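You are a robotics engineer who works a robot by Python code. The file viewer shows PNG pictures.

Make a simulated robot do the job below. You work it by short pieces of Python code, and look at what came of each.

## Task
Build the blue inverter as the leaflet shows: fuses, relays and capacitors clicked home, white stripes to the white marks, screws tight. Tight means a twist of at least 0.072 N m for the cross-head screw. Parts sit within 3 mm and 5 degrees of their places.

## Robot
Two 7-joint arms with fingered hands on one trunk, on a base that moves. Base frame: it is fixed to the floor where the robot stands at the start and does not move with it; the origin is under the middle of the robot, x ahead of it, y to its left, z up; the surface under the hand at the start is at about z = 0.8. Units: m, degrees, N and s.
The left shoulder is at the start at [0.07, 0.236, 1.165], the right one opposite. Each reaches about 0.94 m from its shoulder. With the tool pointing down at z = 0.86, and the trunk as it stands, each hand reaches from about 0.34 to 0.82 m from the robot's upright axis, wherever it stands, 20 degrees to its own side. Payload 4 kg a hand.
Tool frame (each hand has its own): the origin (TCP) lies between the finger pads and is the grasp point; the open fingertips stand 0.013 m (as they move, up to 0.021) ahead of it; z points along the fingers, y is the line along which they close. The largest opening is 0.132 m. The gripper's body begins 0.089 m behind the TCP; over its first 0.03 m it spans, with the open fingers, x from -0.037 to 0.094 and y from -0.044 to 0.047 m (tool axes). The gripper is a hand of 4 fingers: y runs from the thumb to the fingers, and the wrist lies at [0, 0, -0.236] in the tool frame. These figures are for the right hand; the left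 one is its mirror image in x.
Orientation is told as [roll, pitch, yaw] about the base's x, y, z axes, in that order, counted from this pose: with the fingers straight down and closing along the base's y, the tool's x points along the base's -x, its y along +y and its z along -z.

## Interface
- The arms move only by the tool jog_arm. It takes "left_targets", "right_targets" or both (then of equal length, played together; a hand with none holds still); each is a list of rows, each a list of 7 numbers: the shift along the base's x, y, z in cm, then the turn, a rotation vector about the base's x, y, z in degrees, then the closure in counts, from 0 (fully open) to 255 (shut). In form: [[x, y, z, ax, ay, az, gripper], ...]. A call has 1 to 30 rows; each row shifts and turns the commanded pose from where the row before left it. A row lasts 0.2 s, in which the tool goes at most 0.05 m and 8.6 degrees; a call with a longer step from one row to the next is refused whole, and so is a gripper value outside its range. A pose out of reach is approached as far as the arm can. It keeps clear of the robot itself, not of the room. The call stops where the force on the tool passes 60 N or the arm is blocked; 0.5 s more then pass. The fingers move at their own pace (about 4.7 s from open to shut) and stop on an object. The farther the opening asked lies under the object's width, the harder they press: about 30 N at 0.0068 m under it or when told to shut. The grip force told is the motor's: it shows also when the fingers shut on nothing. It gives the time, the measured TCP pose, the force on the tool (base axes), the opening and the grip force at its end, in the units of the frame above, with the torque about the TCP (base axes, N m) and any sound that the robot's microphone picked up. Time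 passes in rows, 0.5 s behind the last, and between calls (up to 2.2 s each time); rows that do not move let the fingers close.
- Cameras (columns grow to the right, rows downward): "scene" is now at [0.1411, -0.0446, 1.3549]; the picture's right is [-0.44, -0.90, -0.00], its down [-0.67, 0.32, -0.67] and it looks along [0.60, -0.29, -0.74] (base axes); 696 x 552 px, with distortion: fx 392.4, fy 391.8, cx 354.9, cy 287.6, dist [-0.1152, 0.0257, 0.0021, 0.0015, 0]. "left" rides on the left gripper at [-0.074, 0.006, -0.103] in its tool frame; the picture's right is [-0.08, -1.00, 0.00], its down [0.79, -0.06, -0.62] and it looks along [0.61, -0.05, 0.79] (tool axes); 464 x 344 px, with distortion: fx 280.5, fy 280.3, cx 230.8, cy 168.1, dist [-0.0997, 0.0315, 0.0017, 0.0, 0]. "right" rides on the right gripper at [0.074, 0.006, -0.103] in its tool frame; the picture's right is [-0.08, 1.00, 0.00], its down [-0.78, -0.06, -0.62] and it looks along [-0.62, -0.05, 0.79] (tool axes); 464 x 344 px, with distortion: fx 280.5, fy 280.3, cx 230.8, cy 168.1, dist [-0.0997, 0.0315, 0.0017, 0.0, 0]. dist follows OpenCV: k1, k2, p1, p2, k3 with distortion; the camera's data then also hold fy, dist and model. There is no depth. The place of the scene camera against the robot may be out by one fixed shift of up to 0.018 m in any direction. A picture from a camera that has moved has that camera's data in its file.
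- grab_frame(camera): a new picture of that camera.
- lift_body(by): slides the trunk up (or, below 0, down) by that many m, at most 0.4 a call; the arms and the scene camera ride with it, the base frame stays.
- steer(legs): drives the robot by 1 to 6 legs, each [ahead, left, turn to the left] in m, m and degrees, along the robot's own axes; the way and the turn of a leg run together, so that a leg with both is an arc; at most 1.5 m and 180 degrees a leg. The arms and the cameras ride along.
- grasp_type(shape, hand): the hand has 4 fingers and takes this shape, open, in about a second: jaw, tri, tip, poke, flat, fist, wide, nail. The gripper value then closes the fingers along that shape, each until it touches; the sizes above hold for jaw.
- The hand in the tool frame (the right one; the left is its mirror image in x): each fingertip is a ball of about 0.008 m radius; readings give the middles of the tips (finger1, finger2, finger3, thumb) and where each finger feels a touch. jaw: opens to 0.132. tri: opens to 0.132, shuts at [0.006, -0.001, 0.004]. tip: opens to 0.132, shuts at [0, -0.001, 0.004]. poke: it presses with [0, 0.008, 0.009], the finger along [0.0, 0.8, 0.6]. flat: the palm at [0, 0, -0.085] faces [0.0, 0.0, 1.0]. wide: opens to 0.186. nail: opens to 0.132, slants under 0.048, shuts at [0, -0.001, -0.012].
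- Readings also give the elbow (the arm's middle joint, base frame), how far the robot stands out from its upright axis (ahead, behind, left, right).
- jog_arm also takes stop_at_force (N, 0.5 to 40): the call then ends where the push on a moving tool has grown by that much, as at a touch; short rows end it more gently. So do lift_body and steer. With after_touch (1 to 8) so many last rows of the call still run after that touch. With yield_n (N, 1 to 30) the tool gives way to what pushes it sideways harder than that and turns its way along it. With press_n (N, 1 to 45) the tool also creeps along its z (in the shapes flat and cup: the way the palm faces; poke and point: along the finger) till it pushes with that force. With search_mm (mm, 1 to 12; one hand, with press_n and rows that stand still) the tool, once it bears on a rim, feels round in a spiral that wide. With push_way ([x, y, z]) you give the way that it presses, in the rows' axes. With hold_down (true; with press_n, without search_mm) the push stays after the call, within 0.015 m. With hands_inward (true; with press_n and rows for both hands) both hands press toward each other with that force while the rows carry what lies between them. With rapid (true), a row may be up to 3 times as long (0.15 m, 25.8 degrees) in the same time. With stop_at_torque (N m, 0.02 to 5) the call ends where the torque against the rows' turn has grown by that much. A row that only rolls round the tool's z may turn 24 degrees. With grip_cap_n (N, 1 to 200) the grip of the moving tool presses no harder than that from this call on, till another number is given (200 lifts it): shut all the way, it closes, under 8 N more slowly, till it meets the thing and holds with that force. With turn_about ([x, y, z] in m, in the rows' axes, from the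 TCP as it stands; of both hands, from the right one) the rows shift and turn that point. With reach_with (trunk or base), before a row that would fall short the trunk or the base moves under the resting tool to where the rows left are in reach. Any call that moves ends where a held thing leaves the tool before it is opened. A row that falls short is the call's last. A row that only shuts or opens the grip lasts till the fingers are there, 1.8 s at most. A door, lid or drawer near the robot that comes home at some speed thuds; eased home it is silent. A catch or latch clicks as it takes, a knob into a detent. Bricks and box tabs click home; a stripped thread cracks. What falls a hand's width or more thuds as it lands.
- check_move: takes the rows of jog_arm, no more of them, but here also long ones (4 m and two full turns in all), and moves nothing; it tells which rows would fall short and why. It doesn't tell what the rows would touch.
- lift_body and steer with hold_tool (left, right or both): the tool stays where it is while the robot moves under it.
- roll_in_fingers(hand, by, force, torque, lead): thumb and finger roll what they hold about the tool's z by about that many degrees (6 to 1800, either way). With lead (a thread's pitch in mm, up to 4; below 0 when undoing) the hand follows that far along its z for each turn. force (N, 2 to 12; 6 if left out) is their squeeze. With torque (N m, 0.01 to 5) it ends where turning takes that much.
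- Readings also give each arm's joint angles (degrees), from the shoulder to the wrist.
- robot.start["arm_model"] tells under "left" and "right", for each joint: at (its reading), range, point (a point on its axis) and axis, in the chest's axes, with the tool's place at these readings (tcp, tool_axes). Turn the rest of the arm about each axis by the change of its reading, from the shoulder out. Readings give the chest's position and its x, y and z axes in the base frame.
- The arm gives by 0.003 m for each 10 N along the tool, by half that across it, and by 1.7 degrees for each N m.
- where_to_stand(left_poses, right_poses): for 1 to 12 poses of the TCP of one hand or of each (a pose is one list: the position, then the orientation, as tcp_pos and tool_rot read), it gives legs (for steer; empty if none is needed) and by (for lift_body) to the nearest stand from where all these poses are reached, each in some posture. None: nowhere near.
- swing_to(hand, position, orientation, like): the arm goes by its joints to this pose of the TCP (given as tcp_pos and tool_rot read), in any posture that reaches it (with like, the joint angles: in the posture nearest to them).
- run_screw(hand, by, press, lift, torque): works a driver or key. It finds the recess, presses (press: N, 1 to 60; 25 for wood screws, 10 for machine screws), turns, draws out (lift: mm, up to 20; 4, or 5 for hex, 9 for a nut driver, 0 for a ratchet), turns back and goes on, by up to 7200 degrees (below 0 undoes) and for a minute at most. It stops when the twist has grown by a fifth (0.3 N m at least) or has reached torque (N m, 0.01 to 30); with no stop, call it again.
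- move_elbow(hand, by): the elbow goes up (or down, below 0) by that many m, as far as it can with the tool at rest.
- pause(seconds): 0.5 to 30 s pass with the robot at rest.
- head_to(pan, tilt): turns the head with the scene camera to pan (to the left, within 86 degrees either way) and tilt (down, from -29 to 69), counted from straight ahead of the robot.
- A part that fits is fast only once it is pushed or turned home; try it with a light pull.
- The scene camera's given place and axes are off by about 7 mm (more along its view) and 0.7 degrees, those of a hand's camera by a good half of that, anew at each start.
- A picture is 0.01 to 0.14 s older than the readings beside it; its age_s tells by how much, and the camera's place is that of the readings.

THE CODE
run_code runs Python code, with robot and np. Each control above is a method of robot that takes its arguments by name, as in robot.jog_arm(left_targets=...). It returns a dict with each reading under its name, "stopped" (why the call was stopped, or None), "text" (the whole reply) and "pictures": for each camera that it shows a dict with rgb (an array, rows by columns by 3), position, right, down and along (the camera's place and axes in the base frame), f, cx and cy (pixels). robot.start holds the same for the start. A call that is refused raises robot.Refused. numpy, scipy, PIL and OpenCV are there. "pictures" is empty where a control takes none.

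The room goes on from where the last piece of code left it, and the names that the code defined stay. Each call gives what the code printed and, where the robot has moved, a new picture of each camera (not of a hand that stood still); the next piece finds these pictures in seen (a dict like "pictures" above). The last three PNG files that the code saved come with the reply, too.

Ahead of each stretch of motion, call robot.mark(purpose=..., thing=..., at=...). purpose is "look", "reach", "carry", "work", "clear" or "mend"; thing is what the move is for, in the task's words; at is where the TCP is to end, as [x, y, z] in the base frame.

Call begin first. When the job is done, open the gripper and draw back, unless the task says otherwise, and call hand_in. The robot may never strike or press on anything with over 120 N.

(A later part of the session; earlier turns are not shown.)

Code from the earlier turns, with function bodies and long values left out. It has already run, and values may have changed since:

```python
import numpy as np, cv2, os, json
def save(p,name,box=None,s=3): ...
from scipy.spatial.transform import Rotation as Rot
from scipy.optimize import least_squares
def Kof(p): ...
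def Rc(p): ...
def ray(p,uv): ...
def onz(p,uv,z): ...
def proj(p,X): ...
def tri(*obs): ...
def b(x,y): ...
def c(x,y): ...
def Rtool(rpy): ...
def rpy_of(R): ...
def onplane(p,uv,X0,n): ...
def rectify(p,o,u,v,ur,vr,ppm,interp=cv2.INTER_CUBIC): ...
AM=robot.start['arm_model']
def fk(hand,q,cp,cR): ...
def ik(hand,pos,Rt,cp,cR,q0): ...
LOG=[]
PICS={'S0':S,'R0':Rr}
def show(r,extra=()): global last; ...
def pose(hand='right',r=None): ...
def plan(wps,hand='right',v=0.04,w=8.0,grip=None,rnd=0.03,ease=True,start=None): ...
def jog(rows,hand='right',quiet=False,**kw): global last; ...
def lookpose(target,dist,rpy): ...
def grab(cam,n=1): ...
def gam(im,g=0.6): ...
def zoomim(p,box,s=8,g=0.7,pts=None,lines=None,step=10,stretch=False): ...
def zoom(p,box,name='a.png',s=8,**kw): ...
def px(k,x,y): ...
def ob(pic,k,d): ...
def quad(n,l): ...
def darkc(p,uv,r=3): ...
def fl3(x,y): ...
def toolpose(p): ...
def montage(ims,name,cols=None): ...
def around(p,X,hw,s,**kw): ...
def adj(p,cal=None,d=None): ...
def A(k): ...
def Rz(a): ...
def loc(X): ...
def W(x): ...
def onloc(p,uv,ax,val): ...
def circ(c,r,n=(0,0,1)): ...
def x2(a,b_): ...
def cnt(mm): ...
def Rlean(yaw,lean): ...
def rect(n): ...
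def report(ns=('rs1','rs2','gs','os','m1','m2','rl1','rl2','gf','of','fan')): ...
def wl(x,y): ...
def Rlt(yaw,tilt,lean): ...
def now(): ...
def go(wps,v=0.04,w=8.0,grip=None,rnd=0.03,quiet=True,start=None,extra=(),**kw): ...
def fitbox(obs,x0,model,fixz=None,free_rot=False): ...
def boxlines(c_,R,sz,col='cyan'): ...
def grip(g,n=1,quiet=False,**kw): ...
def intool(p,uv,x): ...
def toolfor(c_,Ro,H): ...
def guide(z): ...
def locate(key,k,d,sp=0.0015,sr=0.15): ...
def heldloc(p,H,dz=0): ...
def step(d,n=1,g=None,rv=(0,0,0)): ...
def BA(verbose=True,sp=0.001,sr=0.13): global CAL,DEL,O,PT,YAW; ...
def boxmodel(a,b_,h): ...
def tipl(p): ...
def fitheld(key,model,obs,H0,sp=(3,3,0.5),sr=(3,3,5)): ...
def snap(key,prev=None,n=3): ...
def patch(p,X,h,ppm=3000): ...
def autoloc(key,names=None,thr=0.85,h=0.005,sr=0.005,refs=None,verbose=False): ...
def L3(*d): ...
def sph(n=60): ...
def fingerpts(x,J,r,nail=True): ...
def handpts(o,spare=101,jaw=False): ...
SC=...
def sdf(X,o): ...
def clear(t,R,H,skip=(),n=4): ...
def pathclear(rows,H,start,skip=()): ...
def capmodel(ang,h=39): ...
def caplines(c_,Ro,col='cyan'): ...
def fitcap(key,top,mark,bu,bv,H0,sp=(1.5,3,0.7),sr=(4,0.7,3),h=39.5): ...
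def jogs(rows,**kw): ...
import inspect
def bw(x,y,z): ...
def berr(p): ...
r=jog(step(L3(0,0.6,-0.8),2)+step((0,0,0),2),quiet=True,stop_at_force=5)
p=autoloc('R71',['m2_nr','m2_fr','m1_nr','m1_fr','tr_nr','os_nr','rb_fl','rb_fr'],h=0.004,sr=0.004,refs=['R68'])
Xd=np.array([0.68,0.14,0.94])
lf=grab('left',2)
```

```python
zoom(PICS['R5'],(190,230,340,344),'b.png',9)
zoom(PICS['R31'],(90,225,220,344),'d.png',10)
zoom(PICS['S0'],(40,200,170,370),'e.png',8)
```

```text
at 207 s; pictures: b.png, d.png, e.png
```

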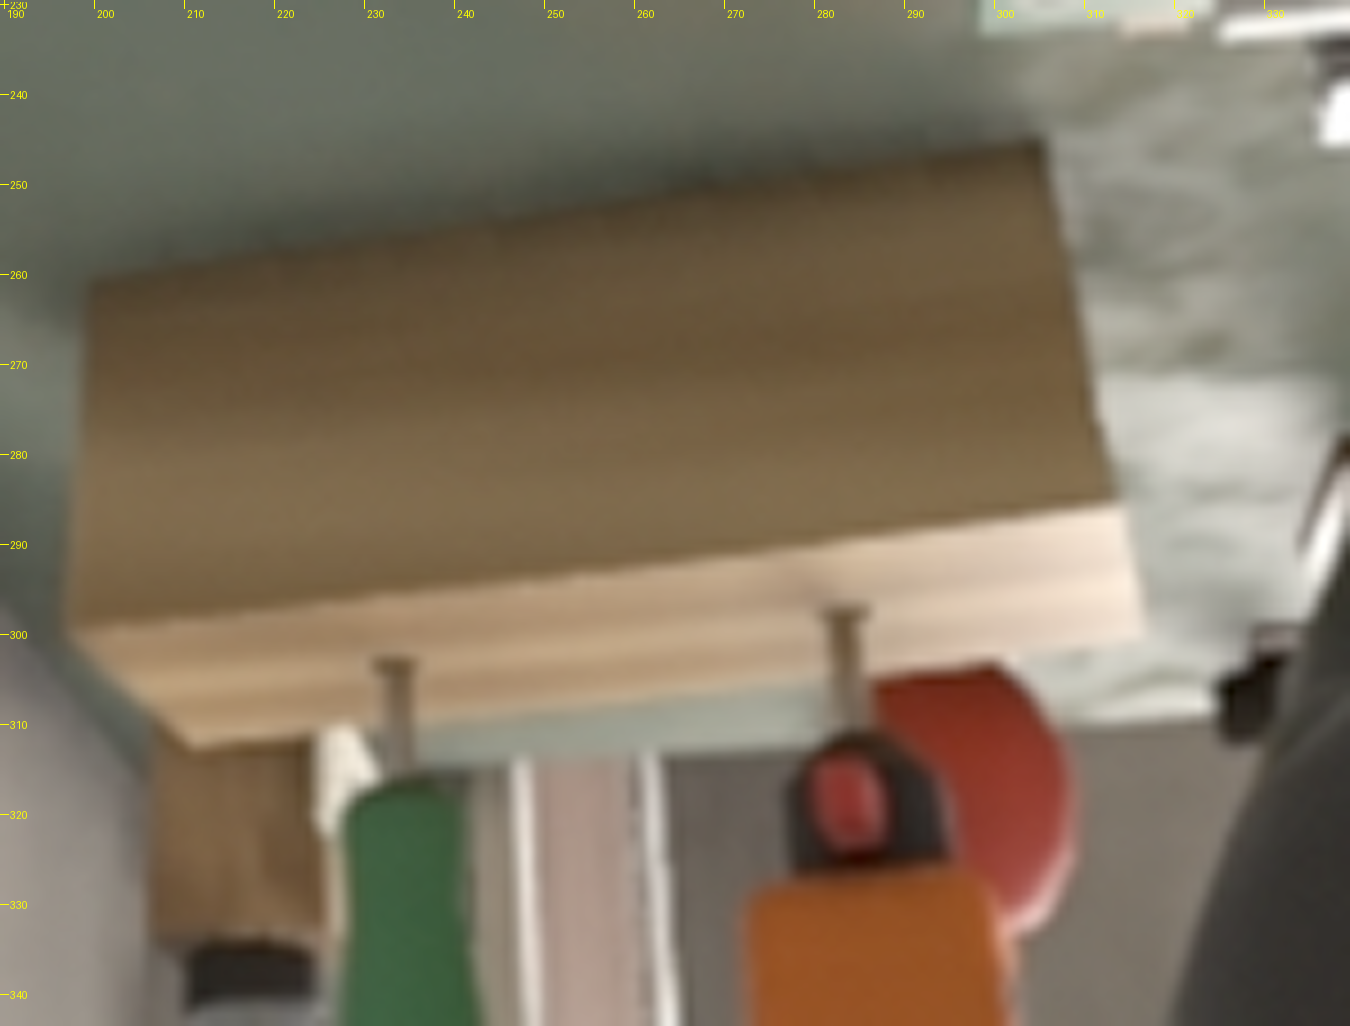

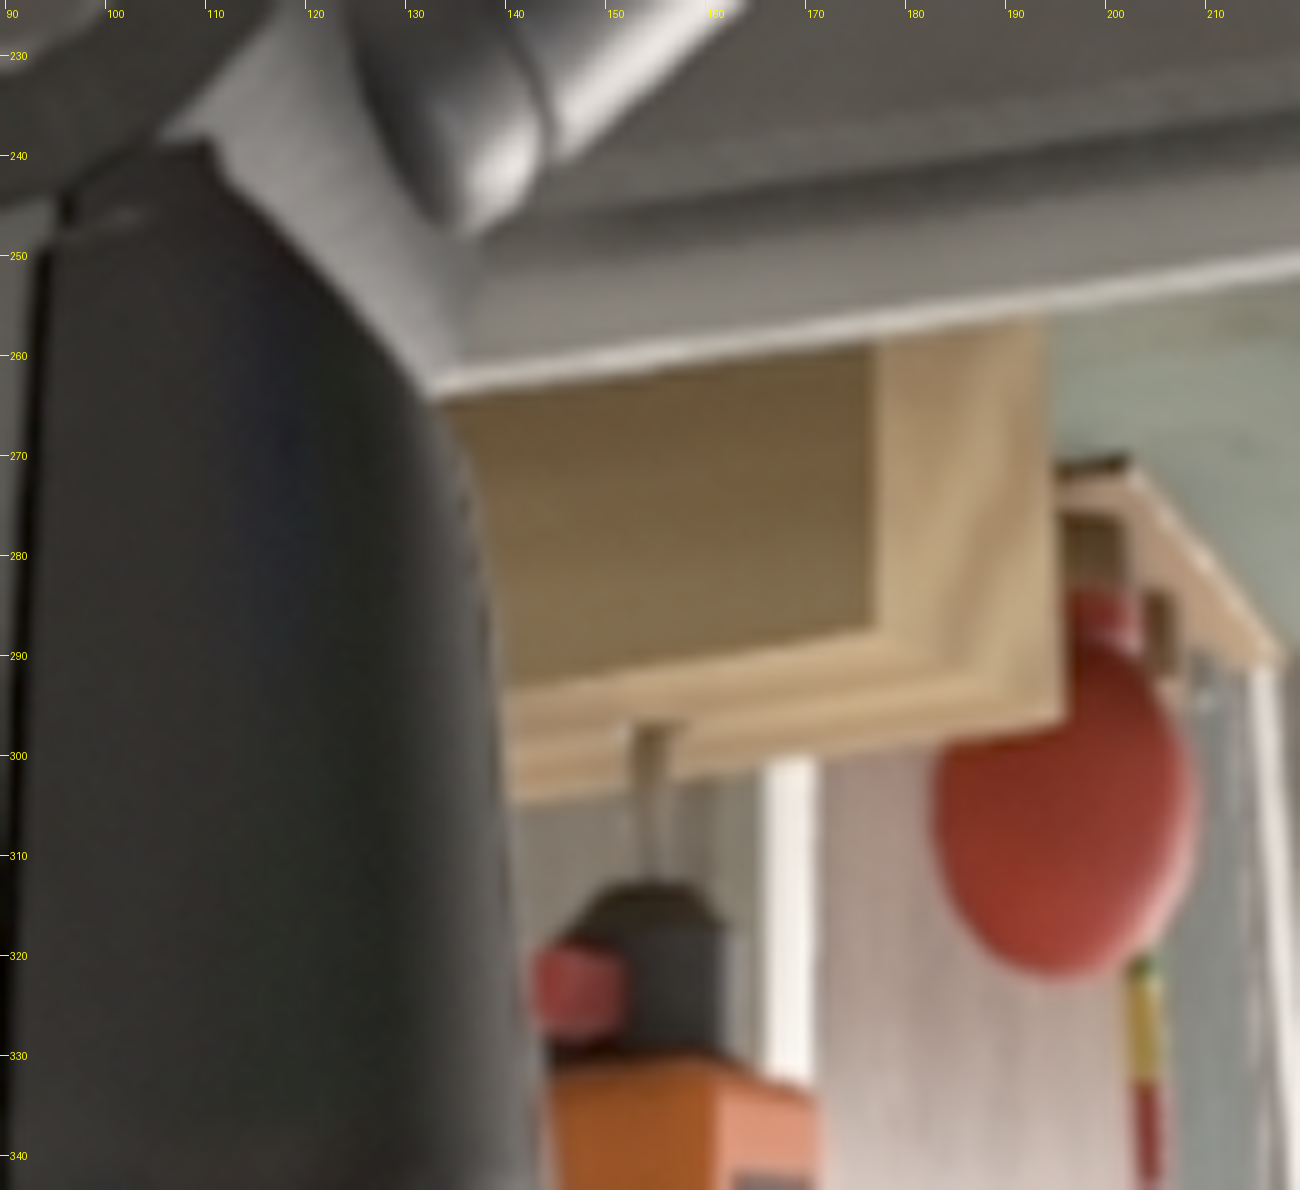

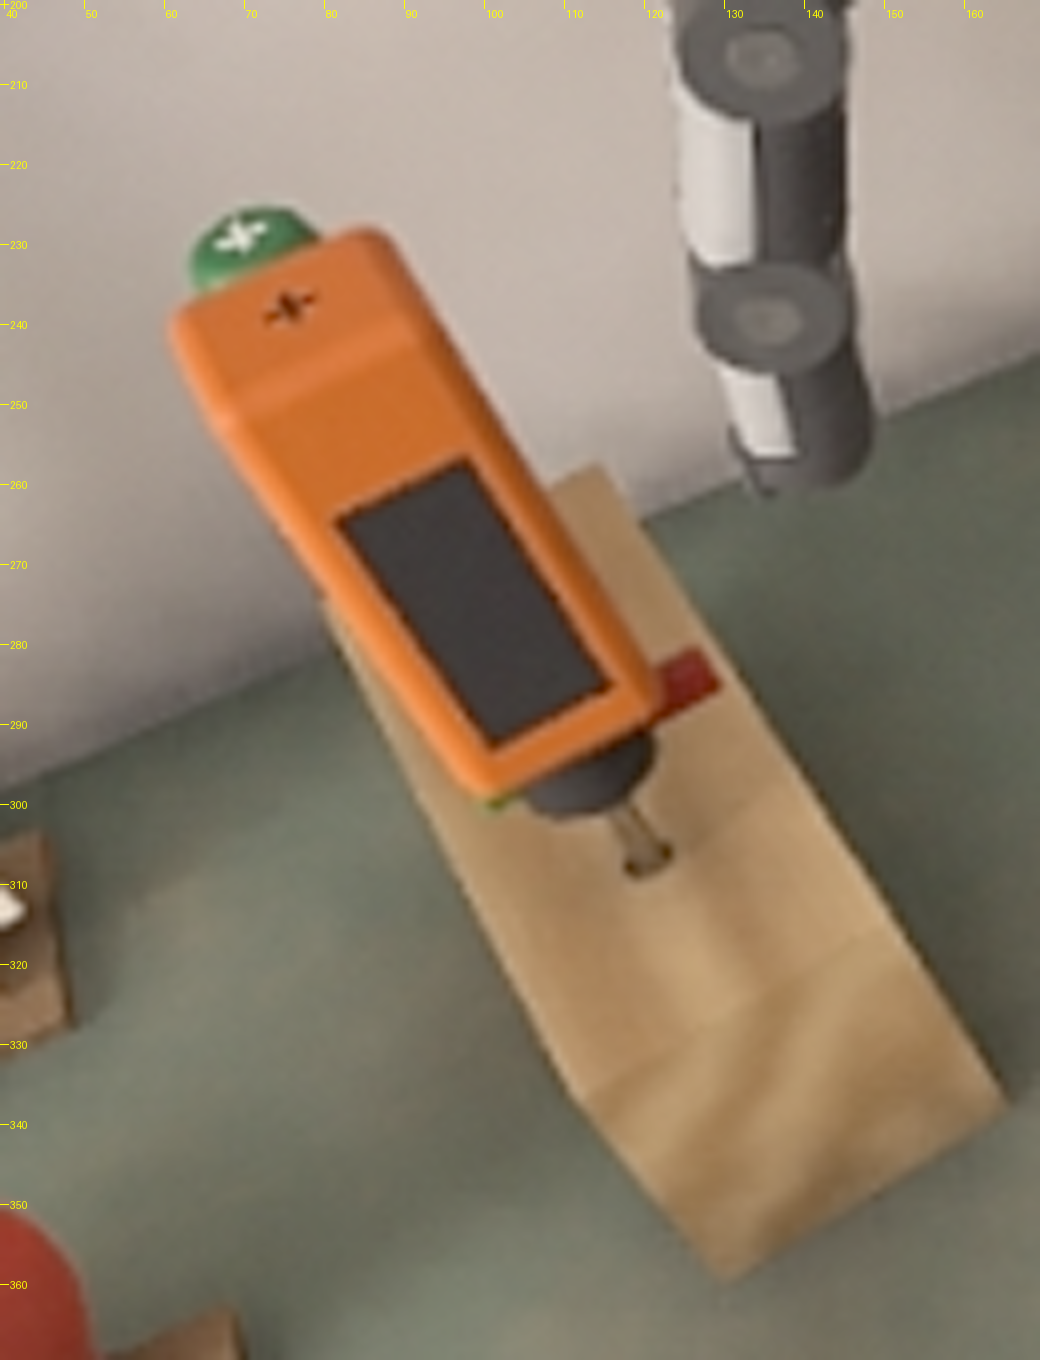

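```python
D={}
def T3(n,*o):
    X,e=tri(*[(A(k),px(z,*xy)) for k,z,xy in o]);D[n]=X;print(n,X.round(4),loc(X).round(1),e)
T3('hole',('R5','b',(843,612)),('R14','c',(807,569)),('R31','d',(657,726)))
T3('t_nr',('R5','b',(1122,502)),('R14','c',(988,478)),('R31','d',(877,630)))
T3('t_nl',('R5','b',(1145,636)),('R14','c',(1146,622)),('R31','d',(1066,719)))
T3('b_nr',('R5','b',(1041,140)),('R14','c',(1056,126)))
T3('bar',('R5','b',(850,803)),('R31','d',(567,993)))
zt=np.mean([D[k][2] for k in('hole','t_nr','t_nl')])
for n,xy in dict(t_fr=(68,632),t_fl=(195,750),hole2=(393,664)).items(): D[n]=onz(A('R5'),px('b',*xy),zt);print(n,D[n].round(4))
S=PICS['S67']
so=dict(hole=(582,875),t_nr=(853,958),t_nl=(497,1145),b_nr=(963,1168),t_fr=(534,423),t_fl=(220,568))
def sadj(p,x):
    q=dict(p);Rr=Rot.from_rotvec(x[3:]).as_matrix();q.update(position=p['position']+x[:3],right=Rr@p['right'],down=Rr@p['down'],along=Rr@p['along']);return q
XX=np.array([D[k] for k in so]);uv=np.array([px('a',*v) for v in so.values()])
print((proj(S,XX)-uv).round(1))
s=least_squares(lambda x:np.r_[(proj(sadj(S,x),XX)-uv).ravel()/0.6,x[:3]/0.008,x[3:]/0.012],np.zeros(6),x_scale=1e-3);print(s.x,s.fun[:-6]*.6)
SS=sadj(S,s.x)
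ex=D['t_fr']-D['t_nr'];byw=np.degrees(np.arctan2(ex[1],ex[0]));print('block yaw',byw,np.linalg.norm(ex),np.linalg.norm(D['t_nl']-D['t_nr']))
n_=Rz(byw)[:,0]
for n,xy,dx in [('top',(264,250),0),('gtop',(190,163),np.linalg.norm(D['hole2']-D['hole'])),('pad_tl',(294,490),-.019),('pad_tr',(443,425),-.019),('pad_br',(572,686),-.019),('pad_bl',(436,752),-.019),('barend',(672,665),0),('green',(412,805),0)]:
    X=onplane(SS,px('a',*xy),D['hole']+n_*dx,n_);D[n]=X;print(n,X.round(4),(Rz(-byw)@(X-D['hole'])*1000).round(1))
for n,xy in dict(l=(747,930),r=(1005,915),l2=(753,1020),r2=(1018,1020),bot=(870,872),nose=(860,735),nl=(787,830),nr=(948,830),sl=(829,660),sr=(866,660)).items():
    X=onplane(A('R5'),px('b',*xy),D['hole'],Rz(byw)[:,1]);print(n,(Rz(-byw)@(X-D['hole'])*1000).round(1))
```

```text
hole [0.6797 0.1446 0.8663] [200.4 412.2  66.3] [array([-0.1, -0.1]), array([-0., -0.]), array([0.1, 0.1])]
t_nr [0.6389 0.0943 0.8664] [152.9 368.2  66.4] [array([0., 0.]), array([-0.1,  0.2]), array([ 0. , -0.2])]
t_nl [0.6189 0.165  0.866 ] [143.2 441.   66. ] [array([0.1, 0.1]), array([-0.3,  0.2]), array([ 0.1, -0.4])]
b_nr [0.6395 0.0984 0.796 ] [154.  372.2  -4. ] [array([-0. , -0.1]), array([-0. ,  0.1])]
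bar [0.6864 0.1216 0.9055] [203.7 388.5 105.5] [array([-0. , -0.1]), array([0. , 0.1])]
t_fr [0.8219 0.1505 0.8662]
t_fl [0.8031 0.2236 0.8662]
hole2 [0.762  0.1698 0.8662]
[[-5.3  0.4]
 [-3.7 -0. ]
 [-7.1  1.4]
 [-6.2  2.2]
 [-5.3 -0.6]
 [-9.1 -0.2]]
[-0.0095 -0.0094  0.0118  0.0193  0.0011  0.0107] [ 0.8513 -0.089   1.3515 -0.8024 -0.5255  0.1301 -1.0391  0.5439  0.9052 -0.0098 -1.5467  0.2499]
block yaw 17.087822365815157 0.19143047641723585 0.0734815874108536
top [0.6804 0.1425 1.0235] [ -0.   -2.2 157.3]
gtop [0.7613 0.1721 0.9921] [ 86.1   2.3 125.8]
pad_tl [0.6582 0.1499 0.9912] [-19.   11.3 125. ]
pad_tr [0.6657 0.1255 0.9904] [-19.  -14.2 124.1]
pad_br [0.6654 0.1265 0.9267] [-19.  -13.1  60.5]
pad_bl [0.6579 0.1509 0.9271] [-19.   12.4  60.8]
barend [0.6888 0.1149 0.9044] [ -0.  -31.   38.1]
green [0.6735 0.1649 0.9022] [-0.  21.2 36. ]
l [23.   0.  51.8]
r [-21.1   0.   53.5]
l2 [23.3  0.  65.9]
r2 [-20.7   0.   69.5]
bot [ 0.7 -0.  44.6]
nose [-0.4  0.  21.9]
nl [14.3  0.  36.4]
nr [-13.5   0.   39.2]
sl [3.5 0.  8.4]
sr [-3.1  0.   9.2]
at 207 s; pictures: none, as the robot has not moved
```

```python
print({k:v for k,v in robot.start['arm_model']['right'].items()})
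t0,R0=now()
for yw in(287,-73,107):
    wps=[(t0+[0,0,0.12],None)]
    ys=np.linspace(188,yw,4)[1:]
    wps+=[((0.65,-0.15,1.03),Rlt(ys[0],0,0)),((0.67,0.0,1.07),Rlt(ys[1],0,0)),((0.68,0.1446,1.07),Rlt(yw,0,0)),((0.68,0.1446,0.95),None)]
    rows=[];t,R=t0,R0
    for a,Rb in wps:
        Rb=R if Rb is None else Rb
        rows.append([*((np.array(a)-t)*100),*np.degrees(Rot.from_matrix(Rb@R.T).as_rotvec()),255]);t,R=np.array(a),Rb
    print(yw,robot.check_move(right_targets=[[float(x) for x in r_] for r_ in rows])['text'])
```

```text
{'at': [-9.47, 137.61, 18.67, 108.45, -75.41, 45.08, 36.87], 'range': [[-66.0, 170.0], [-23.0, 147.0], [-147.0, 147.0], [2.0, 144.0], [-84.0, 84.0], [-115.0, 115.0], [-172.0, 172.0]], 'point': [[0.0666, -0.1603, 0.0007], [0.0666, -0.2336, 0.0009], [0.079, -0.3037, 0.0769], [0.1385, -0.4599, 0.2563], [0.3988, -0.3551, 0.2297], [0.4324, -0.3997, 0.1746], [0.4327, -0.3998, 0.1196]], 'axis': [[0.0, -1.0, 0.0016], [-0.9869, 0.0003, 0.1616], [0.1193, -0.673, 0.73], [-0.2127, 0.7008, 0.6809], [0.42, -0.5636, 0.7113], [0.8002, 0.5997, 0.0027], [0.0049, -0.0021, -1.0]], 'slides': [False, False, False, False, False, False, False], 'tcp': [0.4336, -0.4002, -0.0618], 'tool_axes': [[-1.0, 0.0004, -0.0049], [0.0004, 1.0, -0.0021], [0.0049, -0.0021, -1.0]]}
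287 right hand would fall short: row 3, 4, 5 (row 3: joint 2, 7 at its end (1 is at the shoulder); short by 0.004 m and 1.0 degrees; another posture of the arm reaches the last pose; with reach_with the robot looks for a place from which the rows are in reach)
right fingertips at the last pose, as now bent (base frame): [[0.688, 0.171, 0.943], [0.694, 0.149, 0.943], [0.701, 0.127, 0.943], [0.667, 0.141, 0.945]]
-73 right hand would fall short: row 4, 5 (row 4: joint 2, 5 at its end (1 is at the shoulder); short by 0.034 m and 20.0 degrees; another posture of the arm reaches the last pose; with reach_with the robot looks for a place from which the rows are in reach)
right fingertips at the last pose, as now bent (base frame): [[0.688, 0.171, 0.943], [0.694, 0.149, 0.943], [0.701, 0.127, 0.943], [0.667, 0.141, 0.945]]
107 right hand would fall short: row 4, 5 (row 4: joint 2, 5 at its end (1 is at the shoulder); short by 0.039 m and 7.0 degrees; another posture of the arm reaches the last pose; with reach_with the robot looks for a place from which the rows are in reach)
right fingertips at the last pose, as now bent (base frame): [[0.674, 0.119, 0.943], [0.667, 0.141, 0.943], [0.661, 0.163, 0.943], [0.694, 0.149, 0.945]]
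at 207 s; pictures: scene
```

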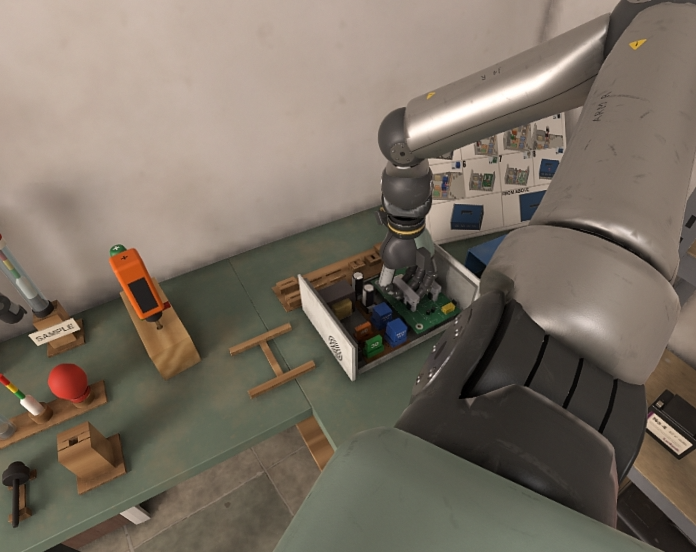

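```python
cp=np.array(last['chest position']);cR=np.array(last['chest axes']).T;q0=np.array(last['right_joint angles'])
lo,hi=np.array(AM['right']['range']).T
def best(pos,Rt,cp,cR,q0):
    def f(q):
        p_,R_,_=fk('right',q,cp,cR);m=np.minimum(q-lo,hi-q)
        return np.r_[(p_-pos)*1000,Rot.from_matrix(R_@Rt.T).as_rotvec()*300,np.exp(-m/8)]
    r_=least_squares(f,np.clip(q0,lo+1,hi-1),bounds=(lo,hi));return r_.x,np.linalg.norm(r_.fun[:6])
for dz in(0.1,0.15,0.2,0.27):
    for yw,j7 in((287,-165),(-73,165),(107,0)):
        for z in(0.95,1.07):
            q=q0.copy();q[6]=j7
            q,e=best(np.array([0.68,0.1446,z]),Rlt(yw,0,0),cp+[0,0,dz],cR,q)
            print(dz,yw,z,q.round(0),round(e,2),np.minimum(q-lo,hi-q).min().round(1))
for l in LOG[-9:]: print(l['right_tcp_pos'],l['right_tool_rot'],l['right_joint angles'])
```

```text
0.1 287 0.95 [ -53.  147.   32.  105.  -45.   14. -172.] 84.62 0.0
0.1 287 1.07 [ -39.  147.   31.  107.  -48.   26. -172.] 88.58 0.0
0.1 -73 0.95 [ 110.   35. -126.   83.  -68.   19.  158.] 0.0 14.5
0.1 -73 1.07 [-58. 147.  54.  81. -78.  29. 154.] 0.04 0.2
0.1 107 0.95 [ 111.   34. -128.   83.  -66.   20.  -21.] 0.0 17.8
0.1 107 1.07 [-58. 147.  54.  81. -78.  29. -26.] 0.04 0.2
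0.15 287 0.95 [ -60.  147.   32.  103.  -43.   10. -172.] 87.77 0.0
0.15 287 1.07 [ -45.  147.   31.  106.  -47.   21. -172.] 84.97 0.0
0.15 -73 0.95 [ 102.   35. -122.   80.  -67.   14.  156.] 0.0 15.9
0.15 -73 1.07 [-62. 146.  53.  83. -72.  25. 157.] 0.03 0.9
0.15 107 0.95 [ 104.   34. -126.   81.  -64.   16.  -22.] 0.0 19.8
0.15 107 1.07 [-62. 146.  52.  83. -72.  25. -23.] 0.03 0.9
0.2 287 0.95 [ -66.  147.   33.  101.  -41.    6. -172.] 93.76 0.0
0.2 287 1.07 [ -51.  147.   32.  105.  -45.   16. -172.] 84.15 0.0
0.2 -73 0.95 [  95.   35. -119.   76.  -65.   10.  154.] 0.0 18.0
0.2 -73 1.07 [ 113.   35. -127.   83.  -69.   21.  158.] 0.0 14.2
0.2 107 0.95 [  97.   34. -124.   77.  -62.   12.  -24.] 0.0 21.8
0.2 107 1.07 [ 114.   34. -129.   84.  -67.   22.  -21.] 0.0 17.0
0.27 287 0.95 [ -66.  147.   24.  102.  -30.    5. -172.] 115.33 0.0
0.27 287 1.07 [ -60.  147.   32.  103.  -43.   10. -172.] 87.77 0.0
0.27 -73 0.95 [  85.   32. -116.   68.  -62.    6.  150.] 0.0 22.3
0.27 -73 1.07 [ 102.   35. -122.   80.  -67.   14.  156.] 0.0 15.9
0.27 107 0.95 [  87.   32. -120.   69.  -59.    8.  -28.] 0.0 24.9
0.27 107 1.07 [ 104.   34. -126.   81.  -64.   16.  -22.] 0.0 19.8
[0.5884, -0.0017, 0.8662] [3.7, -0.2, -171.7] [-40.4, 134.6, 23.7, 121.1, -55.5, 15.4, -89.7]
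[0.5883, 0.001, 0.8423] [3.4, 0.3, -172.2] [-44.1, 134.9, 23.5, 120.4, -53.1, 12.1, -88.8]
[0.5882, 0.0019, 0.8418] [3.4, 0.3, -172.2] [-44.2, 135.0, 23.6, 120.4, -53.1, 12.0, -88.7]
[0.5886, 0.0011, 0.8815] [3.3, 0.3, -172.2] [-37.8, 134.7, 23.7, 121.8, -56.2, 16.8, -88.9]
[0.6097, -0.2965, 0.8823] [5.1, 0.4, -172.2] [19.6, 123.2, -45.0, 119.4, -59.7, 13.0, -134.2]
[0.612, -0.2932, 0.8655] [5.3, 0.7, -172.2] [18.6, 121.1, -45.6, 119.0, -58.7, 10.5, -133.7]
[0.61, -0.2959, 0.8616] [5.3, 0.7, -172.2] [18.6, 121.0, -46.3, 119.1, -58.2, 10.1, -133.8]
[0.6111, -0.2964, 0.855] [5.3, 0.6, -172.2] [18.3, 120.4, -46.9, 118.8, -57.6, 9.4, -134.1]
[0.611, -0.296, 0.8547] [5.3, 0.7, -172.2] [18.2, 120.3, -46.7, 118.9, -57.7, 9.3, -133.9]
at 207 s; pictures: none, as the robot has not moved
```

```python
poses={'drv_hi':((0.68,0.1446,1.075),197),'drv':((0.68,0.1446,0.95),197),'mid':((0.72,-0.1,1.07),197),'sc2':(W((240.5,-107,160)),188),'p1':(W((0,0,170)),188),'p1hi':(W((0,0,240)),188),'p3':(W((136,-81,170)),188),'cover':((0.62,-0.6,0.92),100),'coverhi':((0.62,-0.6,1.04),100),'on':(W((69,22,120)),100)}
for dh in(0,12,20):
  for dz in(0.12,0.2):
    for nm,qq in(('A',np.array([-58,140,50,85,-70,25,-100.])),('B',np.array([104,35,-126,81,-64,16,-100.]))):
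        if nm=='B' and dh: continue
        print('---',dh,dz,nm);q=qq
        for k,(pos,yw) in poses.items():
            q,e=best(np.array(pos),Rlt(yw,0,0),cp+[0,0,dz],Rz(dh)@cR,q)
            print(k,q.round(0),round(e,1),np.minimum(q-lo,hi-q).min().round(1),fk('right',q,cp+[0,0,dz],Rz(dh)@cR)[2][3].round(2))
```

```text
--- 0 0.12 A
drv_hi [ -59.  146.   54.   82.  -77.   27. -115.] 0.0 0.6 [ 0.55 -0.11  1.42]
drv [ -66.  147.   43.   86.  -57.   22. -107.] 7.3 0.0 [ 0.56 -0.1   1.39]
mid [ -28.  128.   11.   97.  -63.   31. -131.] 0.0 18.6 [ 0.5  -0.28  1.47]
sc2 [ -37.  121.  -22.   68.  -34.   43. -143.] 0.0 26.2 [ 0.52 -0.31  1.4 ]
p1 [  40.  123.  -65.  129.  -60.    8. -136.] 0.0 15.0 [ 0.34 -0.45  1.42]
p1hi [  40.  130.  -54.  130.  -65.   18. -135.] 0.0 13.6 [ 0.31 -0.44  1.45]
p3 [   0.  121.  -44.   96.  -44.   26. -145.] 0.0 26.4 [ 0.44 -0.38  1.44]
cover [ 28. 111. -88.  66. -39.  38. -88.] 0.0 35.7 [ 0.4  -0.44  1.37]
coverhi [ 23. 122. -76.  68. -52.  45. -95.] 0.0 25.2 [ 0.38 -0.42  1.43]
on [ 12. 114. -46. 117. -51.   7. -44.] 0.0 27.1 [ 0.43 -0.4   1.41]
--- 0 0.12 B
drv_hi [ 125.   32. -133.   83.  -70.   31. -112.] 0.0 13.5 [ 0.54 -0.11  1.44]
drv [ 108.   34. -127.   82.  -65.   18. -112.] 0.0 18.6 [ 0.57 -0.1   1.36]
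mid [ 141.   64. -144.   93.  -83.   20. -138.] 0.0 0.9 [ 0.52 -0.3   1.4 ]
sc2 [ 128.   78. -147.   56.  -77.   16. -172.] 10.7 0.0 [ 0.51 -0.35  1.32]
p1 [  40.  123.  -65.  129.  -60.    8. -136.] 0.0 15.0 [ 0.34 -0.45  1.42]
p1hi [  40.  130.  -54.  130.  -65.   18. -135.] 0.0 13.6 [ 0.31 -0.44  1.45]
p3 [   0.  121.  -44.   96.  -44.   26. -145.] 0.0 26.4 [ 0.44 -0.38  1.44]
cover [ 28. 111. -88.  66. -39.  38. -88.] 0.0 35.7 [ 0.4  -0.44  1.37]
coverhi [ 23. 122. -76.  68. -52.  45. -95.] 0.0 25.2 [ 0.38 -0.42  1.43]
on [ 12. 114. -46. 117. -51.   7. -44.] 0.0 27.1 [ 0.43 -0.4   1.41]
--- 0 0.2 A
drv_hi [ -64.  147.   48.   84.  -65.   24. -110.] 0.0 0.0 [ 0.56 -0.1   1.48]
drv [ -66.  147.   31.   92.  -40.   17. -101.] 40.5 0.0 [ 0.56 -0.11  1.46]
mid [ -38.  124.   14.   97.  -58.   22. -129.] 0.0 23.1 [ 0.52 -0.28  1.5 ]
sc2 [ -54.  117.  -12.   64.  -27.   40. -139.] 0.0 12.2 [ 0.53 -0.3   1.43]
p1 [  42.  114.  -78.  124.  -53.   -2. -139.] 0.0 20.0 [ 0.38 -0.45  1.45]
p1hi [  40.  122.  -67.  129.  -59.    6. -136.] 0.0 15.5 [ 0.35 -0.45  1.49]
p3 [ -16.  116.  -40.   93.  -32.   22. -140.] 0.0 31.0 [ 0.48 -0.36  1.49]
cover [ 14. 102. -91.  62. -17.  39. -72.] 0.0 44.6 [ 0.44 -0.42  1.41]
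coverhi [ 27. 115. -84.  68. -44.  39. -90.] 0.0 31.9 [ 0.39 -0.43  1.47]
on [ -2. 106. -42. 111. -44.   1. -46.] 0.0 33.3 [ 0.46 -0.4   1.44]
--- 0 0.2 B
drv_hi [ 115.   34. -129.   84.  -67.   23. -111.] 0.0 16.8 [ 0.56 -0.11  1.47]
drv [  97.   34. -124.   77.  -62.   12. -114.] 0.0 21.8 [ 0.57 -0.09  1.38]
mid [ 127.   68. -137.   93.  -77.   12. -137.] 0.0 6.9 [ 0.53 -0.31  1.44]
sc2 [ 106.   76. -140.   52.  -64.   24. -170.] 0.0 2.4 [ 0.52 -0.34  1.37]
p1 [  42.  114.  -78.  124.  -53.   -2. -139.] 0.0 20.0 [ 0.38 -0.45  1.45]
p1hi [  40.  122.  -67.  129.  -59.    6. -136.] 0.0 15.5 [ 0.35 -0.45  1.49]
p3 [ -16.  116.  -40.   93.  -32.   22. -140.] 0.0 31.0 [ 0.48 -0.36  1.49]
cover [ 13. 102. -90.  62. -16.  39. -72.] 0.0 44.6 [ 0.44 -0.42  1.41]
coverhi [ 27. 115. -84.  68. -44.  39. -90.] 0.0 31.9 [ 0.39 -0.43  1.47]
on [ -2. 106. -42. 111. -44.   1. -46.] 0.0 33.3 [ 0.46 -0.4   1.44]
--- 12 0.12 A
drv_hi [ -41.  134.   31.   96.  -68.   29. -108.] 0.0 13.5 [ 0.56 -0.11  1.46]
drv [ -54.  134.   27.   97.  -52.   20. -103.] 0.0 12.2 [ 0.58 -0.08  1.41]
mid [   1.  126.  -22.  104.  -61.   30. -132.] 0.0 21.3 [ 0.5  -0.26  1.48]
sc2 [ -12.  118.  -60.   72.  -20.   45. -138.] 0.0 28.9 [ 0.53 -0.27  1.42]
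p1 [  62.  138.  -86.  129.  -65.    7. -145.] 0.0 8.6 [ 0.32 -0.42  1.4 ]
p1hi [  62.  143.  -73.  130.  -74.   16. -145.] 0.0 4.1 [ 0.29 -0.42  1.42]
p3 [  22.  126.  -76.   97.  -38.   28. -148.] 0.0 20.5 [ 0.45 -0.34  1.46]
cover [  59.  119. -118.   57.  -46.   40.  -99.] 0.0 27.8 [ 0.41 -0.4   1.35]
coverhi [  42.  127. -101.   60.  -54.   48. -103.] 0.0 20.3 [ 0.4  -0.39  1.42]
on [ 48. 124. -84. 118. -53.   6. -52.] 0.0 23.3 [ 0.41 -0.39  1.4 ]
--- 12 0.2 A
drv_hi [ -50.  132.   31.   97.  -60.   22. -105.] 0.0 15.1 [ 0.58 -0.1   1.5 ]
drv [-62. 141.  18.  93. -36.  18. -97.] 0.0 3.7 [ 0.58 -0.04  1.47]
mid [  -6.  119.  -23.  104.  -54.   21. -130.] 0.0 27.8 [ 0.52 -0.26  1.52]
sc2 [ -26.  110.  -52.   67.  -13.   41. -134.] 0.0 36.8 [ 0.55 -0.27  1.44]
p1 [  30.  128.  -92.  125.  -28.    2. -140.] 0.0 18.5 [ 0.42 -0.36  1.53]
p1hi [  61.  138.  -88.  128.  -62.    6. -145.] 0.0 9.4 [ 0.32 -0.42  1.48]
p3 [   5.  119.  -76.   94.  -19.   25. -139.] 0.0 28.0 [ 0.5  -0.31  1.51]
cover [ -42.   85. -103.   36.   64.   25.   -6.] 0.0 19.5 [ 0.49 -0.36  1.32]
coverhi [  33.  121. -117.   66.  -13.   49.  -74.] 0.0 26.3 [ 0.44 -0.37  1.48]
on [ 43. 114. -93. 112. -40.   1. -52.] 0.0 31.5 [ 0.46 -0.37  1.45]
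--- 20 0.12 A
drv_hi [ -24.  128.   11.  103.  -64.   29. -106.] 0.0 18.6 [ 0.56 -0.11  1.47]
drv [ -42.  123.   16.  102.  -54.   17. -104.] 0.0 23.6 [ 0.59 -0.09  1.41]
mid [  19.  128.  -43.  106.  -62.   29. -135.] 0.0 19.4 [ 0.49 -0.26  1.48]
sc2 [  -0.  118.  -84.   71.   -7.   46. -132.] 0.0 29.1 [ 0.54 -0.23  1.42]
p1 [ -47.  137.  -97.  127.   53.   10. -125.] 0.0 9.7 [ 0.58 -0.06  1.45]
p1hi [ -55.  142. -108.  128.   68.   18. -124.] 0.0 4.9 [ 0.58 -0.02  1.44]
p3 [ -37.  128.  -94.   95.   46.   26. -108.] 0.0 19.0 [ 0.58 -0.13  1.44]
cover [ -66.   77. -115.   27.   84.   -4.   10.] 12.1 0.0 [ 0.5  -0.33  1.25]
coverhi [ -29.   99. -147.   61.   84.    8.   -9.] 48.7 0.0 [ 0.56 -0.25  1.33]
on [ 22. 133. -91. 119. -22.  12. -47.] 0.0 14.4 [ 0.46 -0.28  1.48]
--- 20 0.2 A
drv_hi [ -35.  124.   14.  104.  -59.   20. -105.] 0.0 23.3 [ 0.58 -0.1   1.51]
drv [-54. 130.   9.  99. -36.  15. -99.] 0.0 12.0 [ 0.6  -0.03  1.47]
mid [  17.  121.  -49.  107.  -55.   20. -133.] 0.0 26.3 [ 0.52 -0.26  1.52]
sc2 [ -13.  108.  -81.   66.    5.   42. -123.] 0.0 38.6 [ 0.57 -0.23  1.44]
p1 [ -32.  127.  -90.  123.   31.    3. -127.] 0.0 19.8 [ 0.57 -0.14  1.52]
p1hi [ -46.  136.  -95.  127.   50.    9. -125.] 0.0 10.7 [ 0.58 -0.07  1.53]
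p3 [ -21.  120.  -89.   92.   23.   25. -119.] 0.0 27.4 [ 0.57 -0.19  1.5 ]
cover [-65.  59. -56.   5.  61.  52.  -6.] 0.0 1.3 [ 0.42 -0.37  1.26]
coverhi [ -66.   72.  -12.    2.  -65.   76. -124.] 31.9 0.0 [ 0.5  -0.32  1.29]
on [-66.  38.  65. 105. -84. -20. -75.] 14.9 0.0 [ 0.35 -0.39  1.25]
at 207 s; pictures: none, as the robot has not moved
```

```python
robot.mark(purpose='clear',thing='green board',at=[0.611,-0.296,0.995])
r=grip(cnt(27),quiet=True);print(r.get('right_touch'),r['right_fingertips'])
p=snap('R72','R71');zoom(p,(0,0,464,344),'a.png',2)
if r['right_opening']>0.022 and not r.get('right_touch'):
    r=robot.lift_body(by=0.14);show(r)
    p=snap('R73');zoom(p,(0,0,464,344),'b.png',3,pts=[PT[k]+[0,0,0.0018] for k in('post1','post2','post3')])
```

```text
t 208.0 [0.6092, -0.297, 0.854] [5.4, 0.6, -172.2] F [0.3, -0.1, 0.0] open 0.0261 None
None [[0.0227, 0.0203, 0.005], [-0.0005, 0.0222, 0.006], [-0.0236, 0.0209, 0.005], [0.0001, -0.023, 0.0034]]
time: 210.3
right_tcp_pos: [0.6102, -0.2957, 0.9932]
right_tool_rot: [5.4, 0.6, -172.2]
right_force: [-0.3, -0.6, 0.9]
right_ft_torque: [0.01, 0.0, -0.01]
right_opening: 0.0261
right_grip_force: 0.0
right_shape: jaw
right_fingertips: [[0.0227, 0.0203, 0.005], [-0.0005, 0.0222, 0.006], [-0.0236, 0.0209, 0.005], [0.0001, -0.023, 0.0034]]
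right_joint angles: [18.1, 120.2, -46.8, 119.0, -57.6, 9.0, -133.8]
right_elbow: [0.4006, -0.4075, 1.4613]
at 210 s; pictures: scene, right, left, a.png, b.png
```

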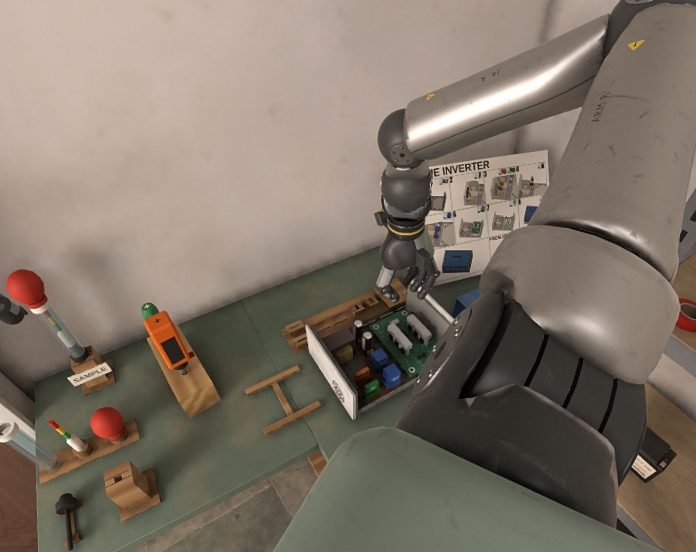

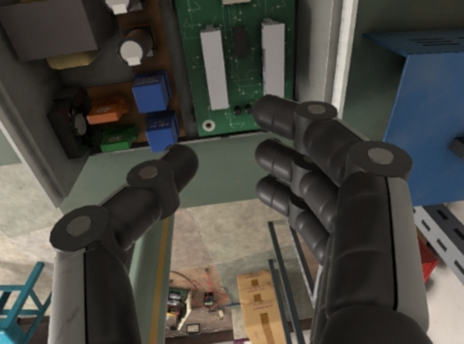

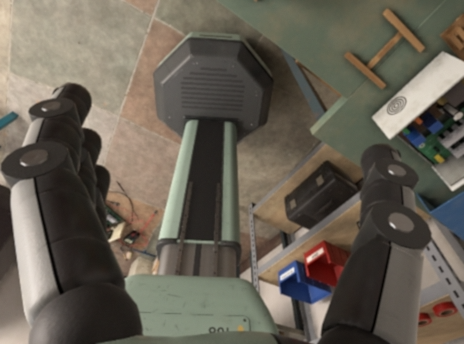

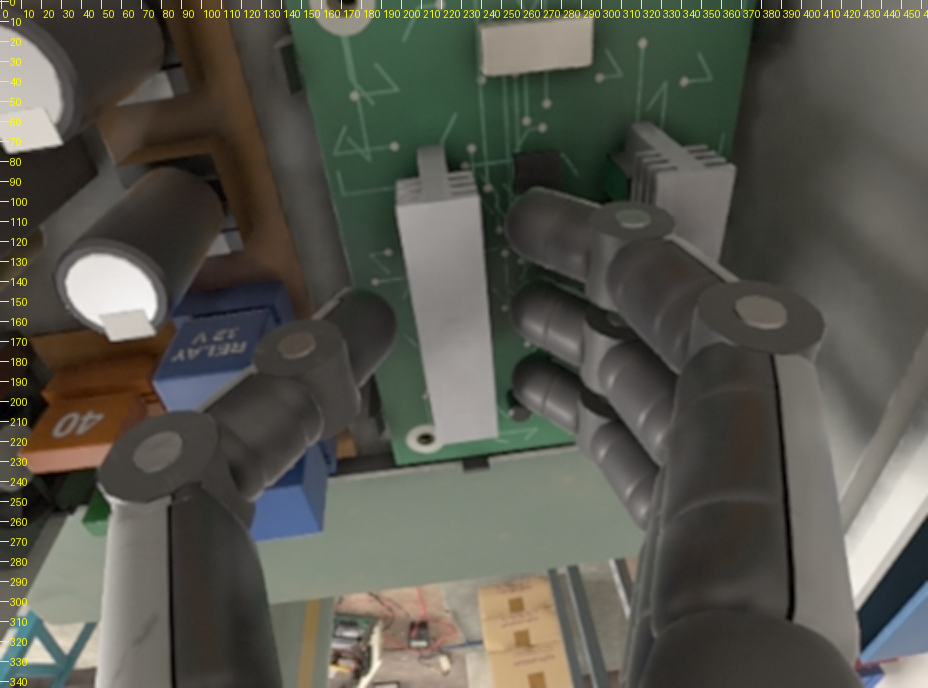

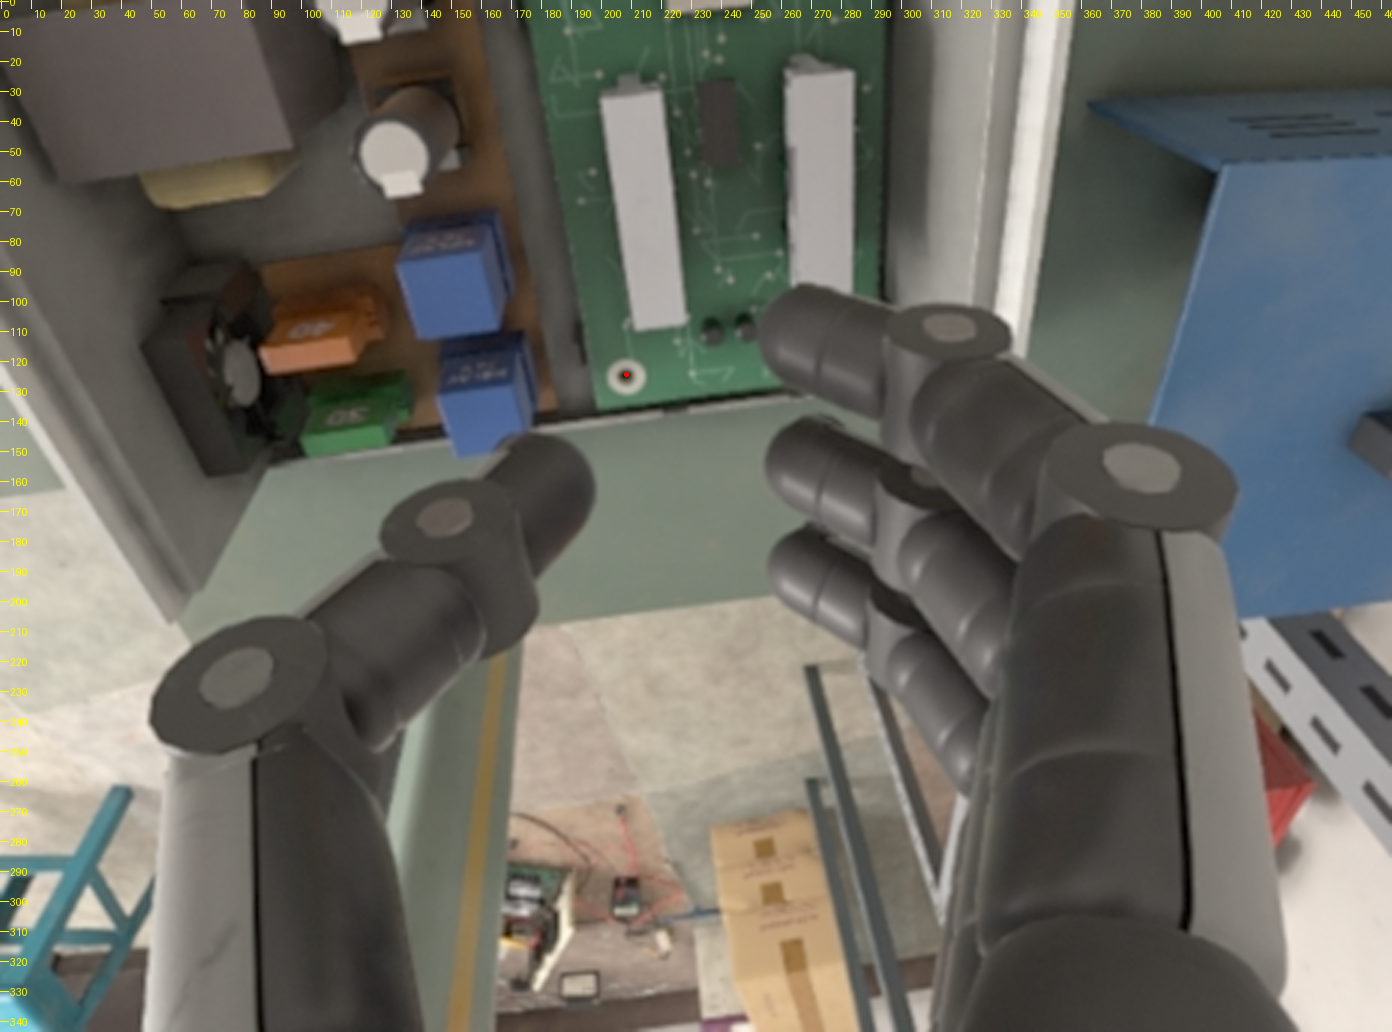

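```python
PICS['S73']=grab('scene',3)
SC.update(board=((-12,-93.5,18),(148,13,22.3)),hsl=((34,-23,0),(102.5,-6.5,57)),hsr=((33.5,-75,0),(102.5,-58.3,57)))
robot.mark(purpose='reach',thing='electric screwdriver',at=[0.68,0.1446,0.95])
r=robot.steer(legs=[[0,0,10]]);show(r);print(r['robot x, y, heading'],r['stopped'])
DY=17.1
st=now();wps=[((0.655,-0.06,1.06),Rlt(197,2,0)),((0.675,0.09,1.078),Rlt(180+DY,0,0)),((0.68,0.1446,1.072),None)]
rows=plan(wps,'right',0.04,8,cnt(66),0.03,start=st)
print(robot.check_move(right_targets=rows+[[0,0,-12.2,0,0,0,cnt(66)]])['text'])
```

```text
time: 211.5
right_tcp_pos: [0.6532, -0.194, 0.9942]
right_tool_rot: [5.3, 0.7, -162.3]
right_force: [0.1, 0.1, -0.1]
right_ft_torque: [0.03, 0.01, -0.03]
right_opening: 0.0261
right_grip_force: 0.0
right_shape: jaw
right_fingertips: [[0.0226, 0.0224, 0.005], [-0.0005, 0.0222, 0.006], [-0.0236, 0.0209, 0.005], [0.0001, -0.023, 0.0034]]
right_joint angles: [18.2, 120.4, -47.0, 118.8, -57.5, 9.2, -133.9]
right_elbow: [0.4642, -0.3342, 1.4588]
[0.0262, 0.0011, 48.5] None
every row is in reach
right fingertips at the last pose, as now bent (base frame): [[0.709, 0.132, 0.945], [0.687, 0.126, 0.944], [0.664, 0.12, 0.945], [0.673, 0.169, 0.946]]
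at 212 s; pictures: scene, right, left
```

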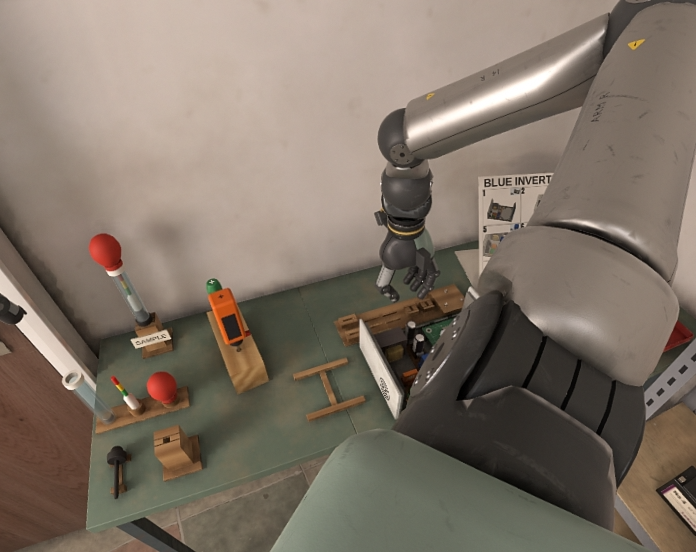

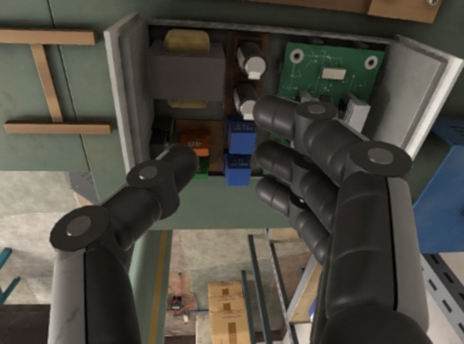

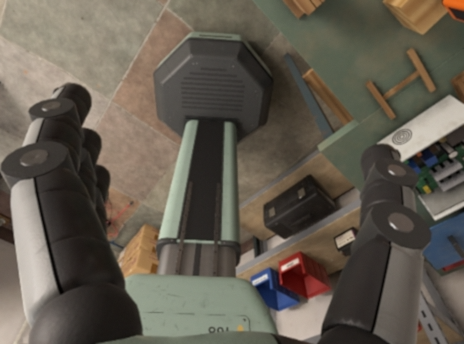

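```python
p=snap('R74');PICS['S74']=grab('scene',3);zoom(p,(200,20,400,200),'b.png',6,pts=[PT[k]+[0,0,0.0018] for k in('post1','post2','post3')]+[PT[k] for k in PT if k[:2] in('ra','rb','tr')])
r=jog(rows,quiet=True);print(r['right_joint angles'])
p=snap('R75')
zoom(p,(0,0,464,344),'a.png',3,lines=boxlines(np.array([0.6797,0.1446,1.0235]),Rz(DY),(44,44,112))+[np.array([D[k] for k in('t_nr','t_nl','t_fl','t_fr','t_nr')])])
```

```text
t 214.1 [0.6797, 0.146, 1.0713] [0.2, 0.3, -162.9] F [-0.2, -0.8, 0.7] open 0.0651 None
[-42.5, 138.2, 27.5, 97.4, -59.8, 29.4, -104.2]
at 214 s; pictures: scene, right, b.png, a.png
```

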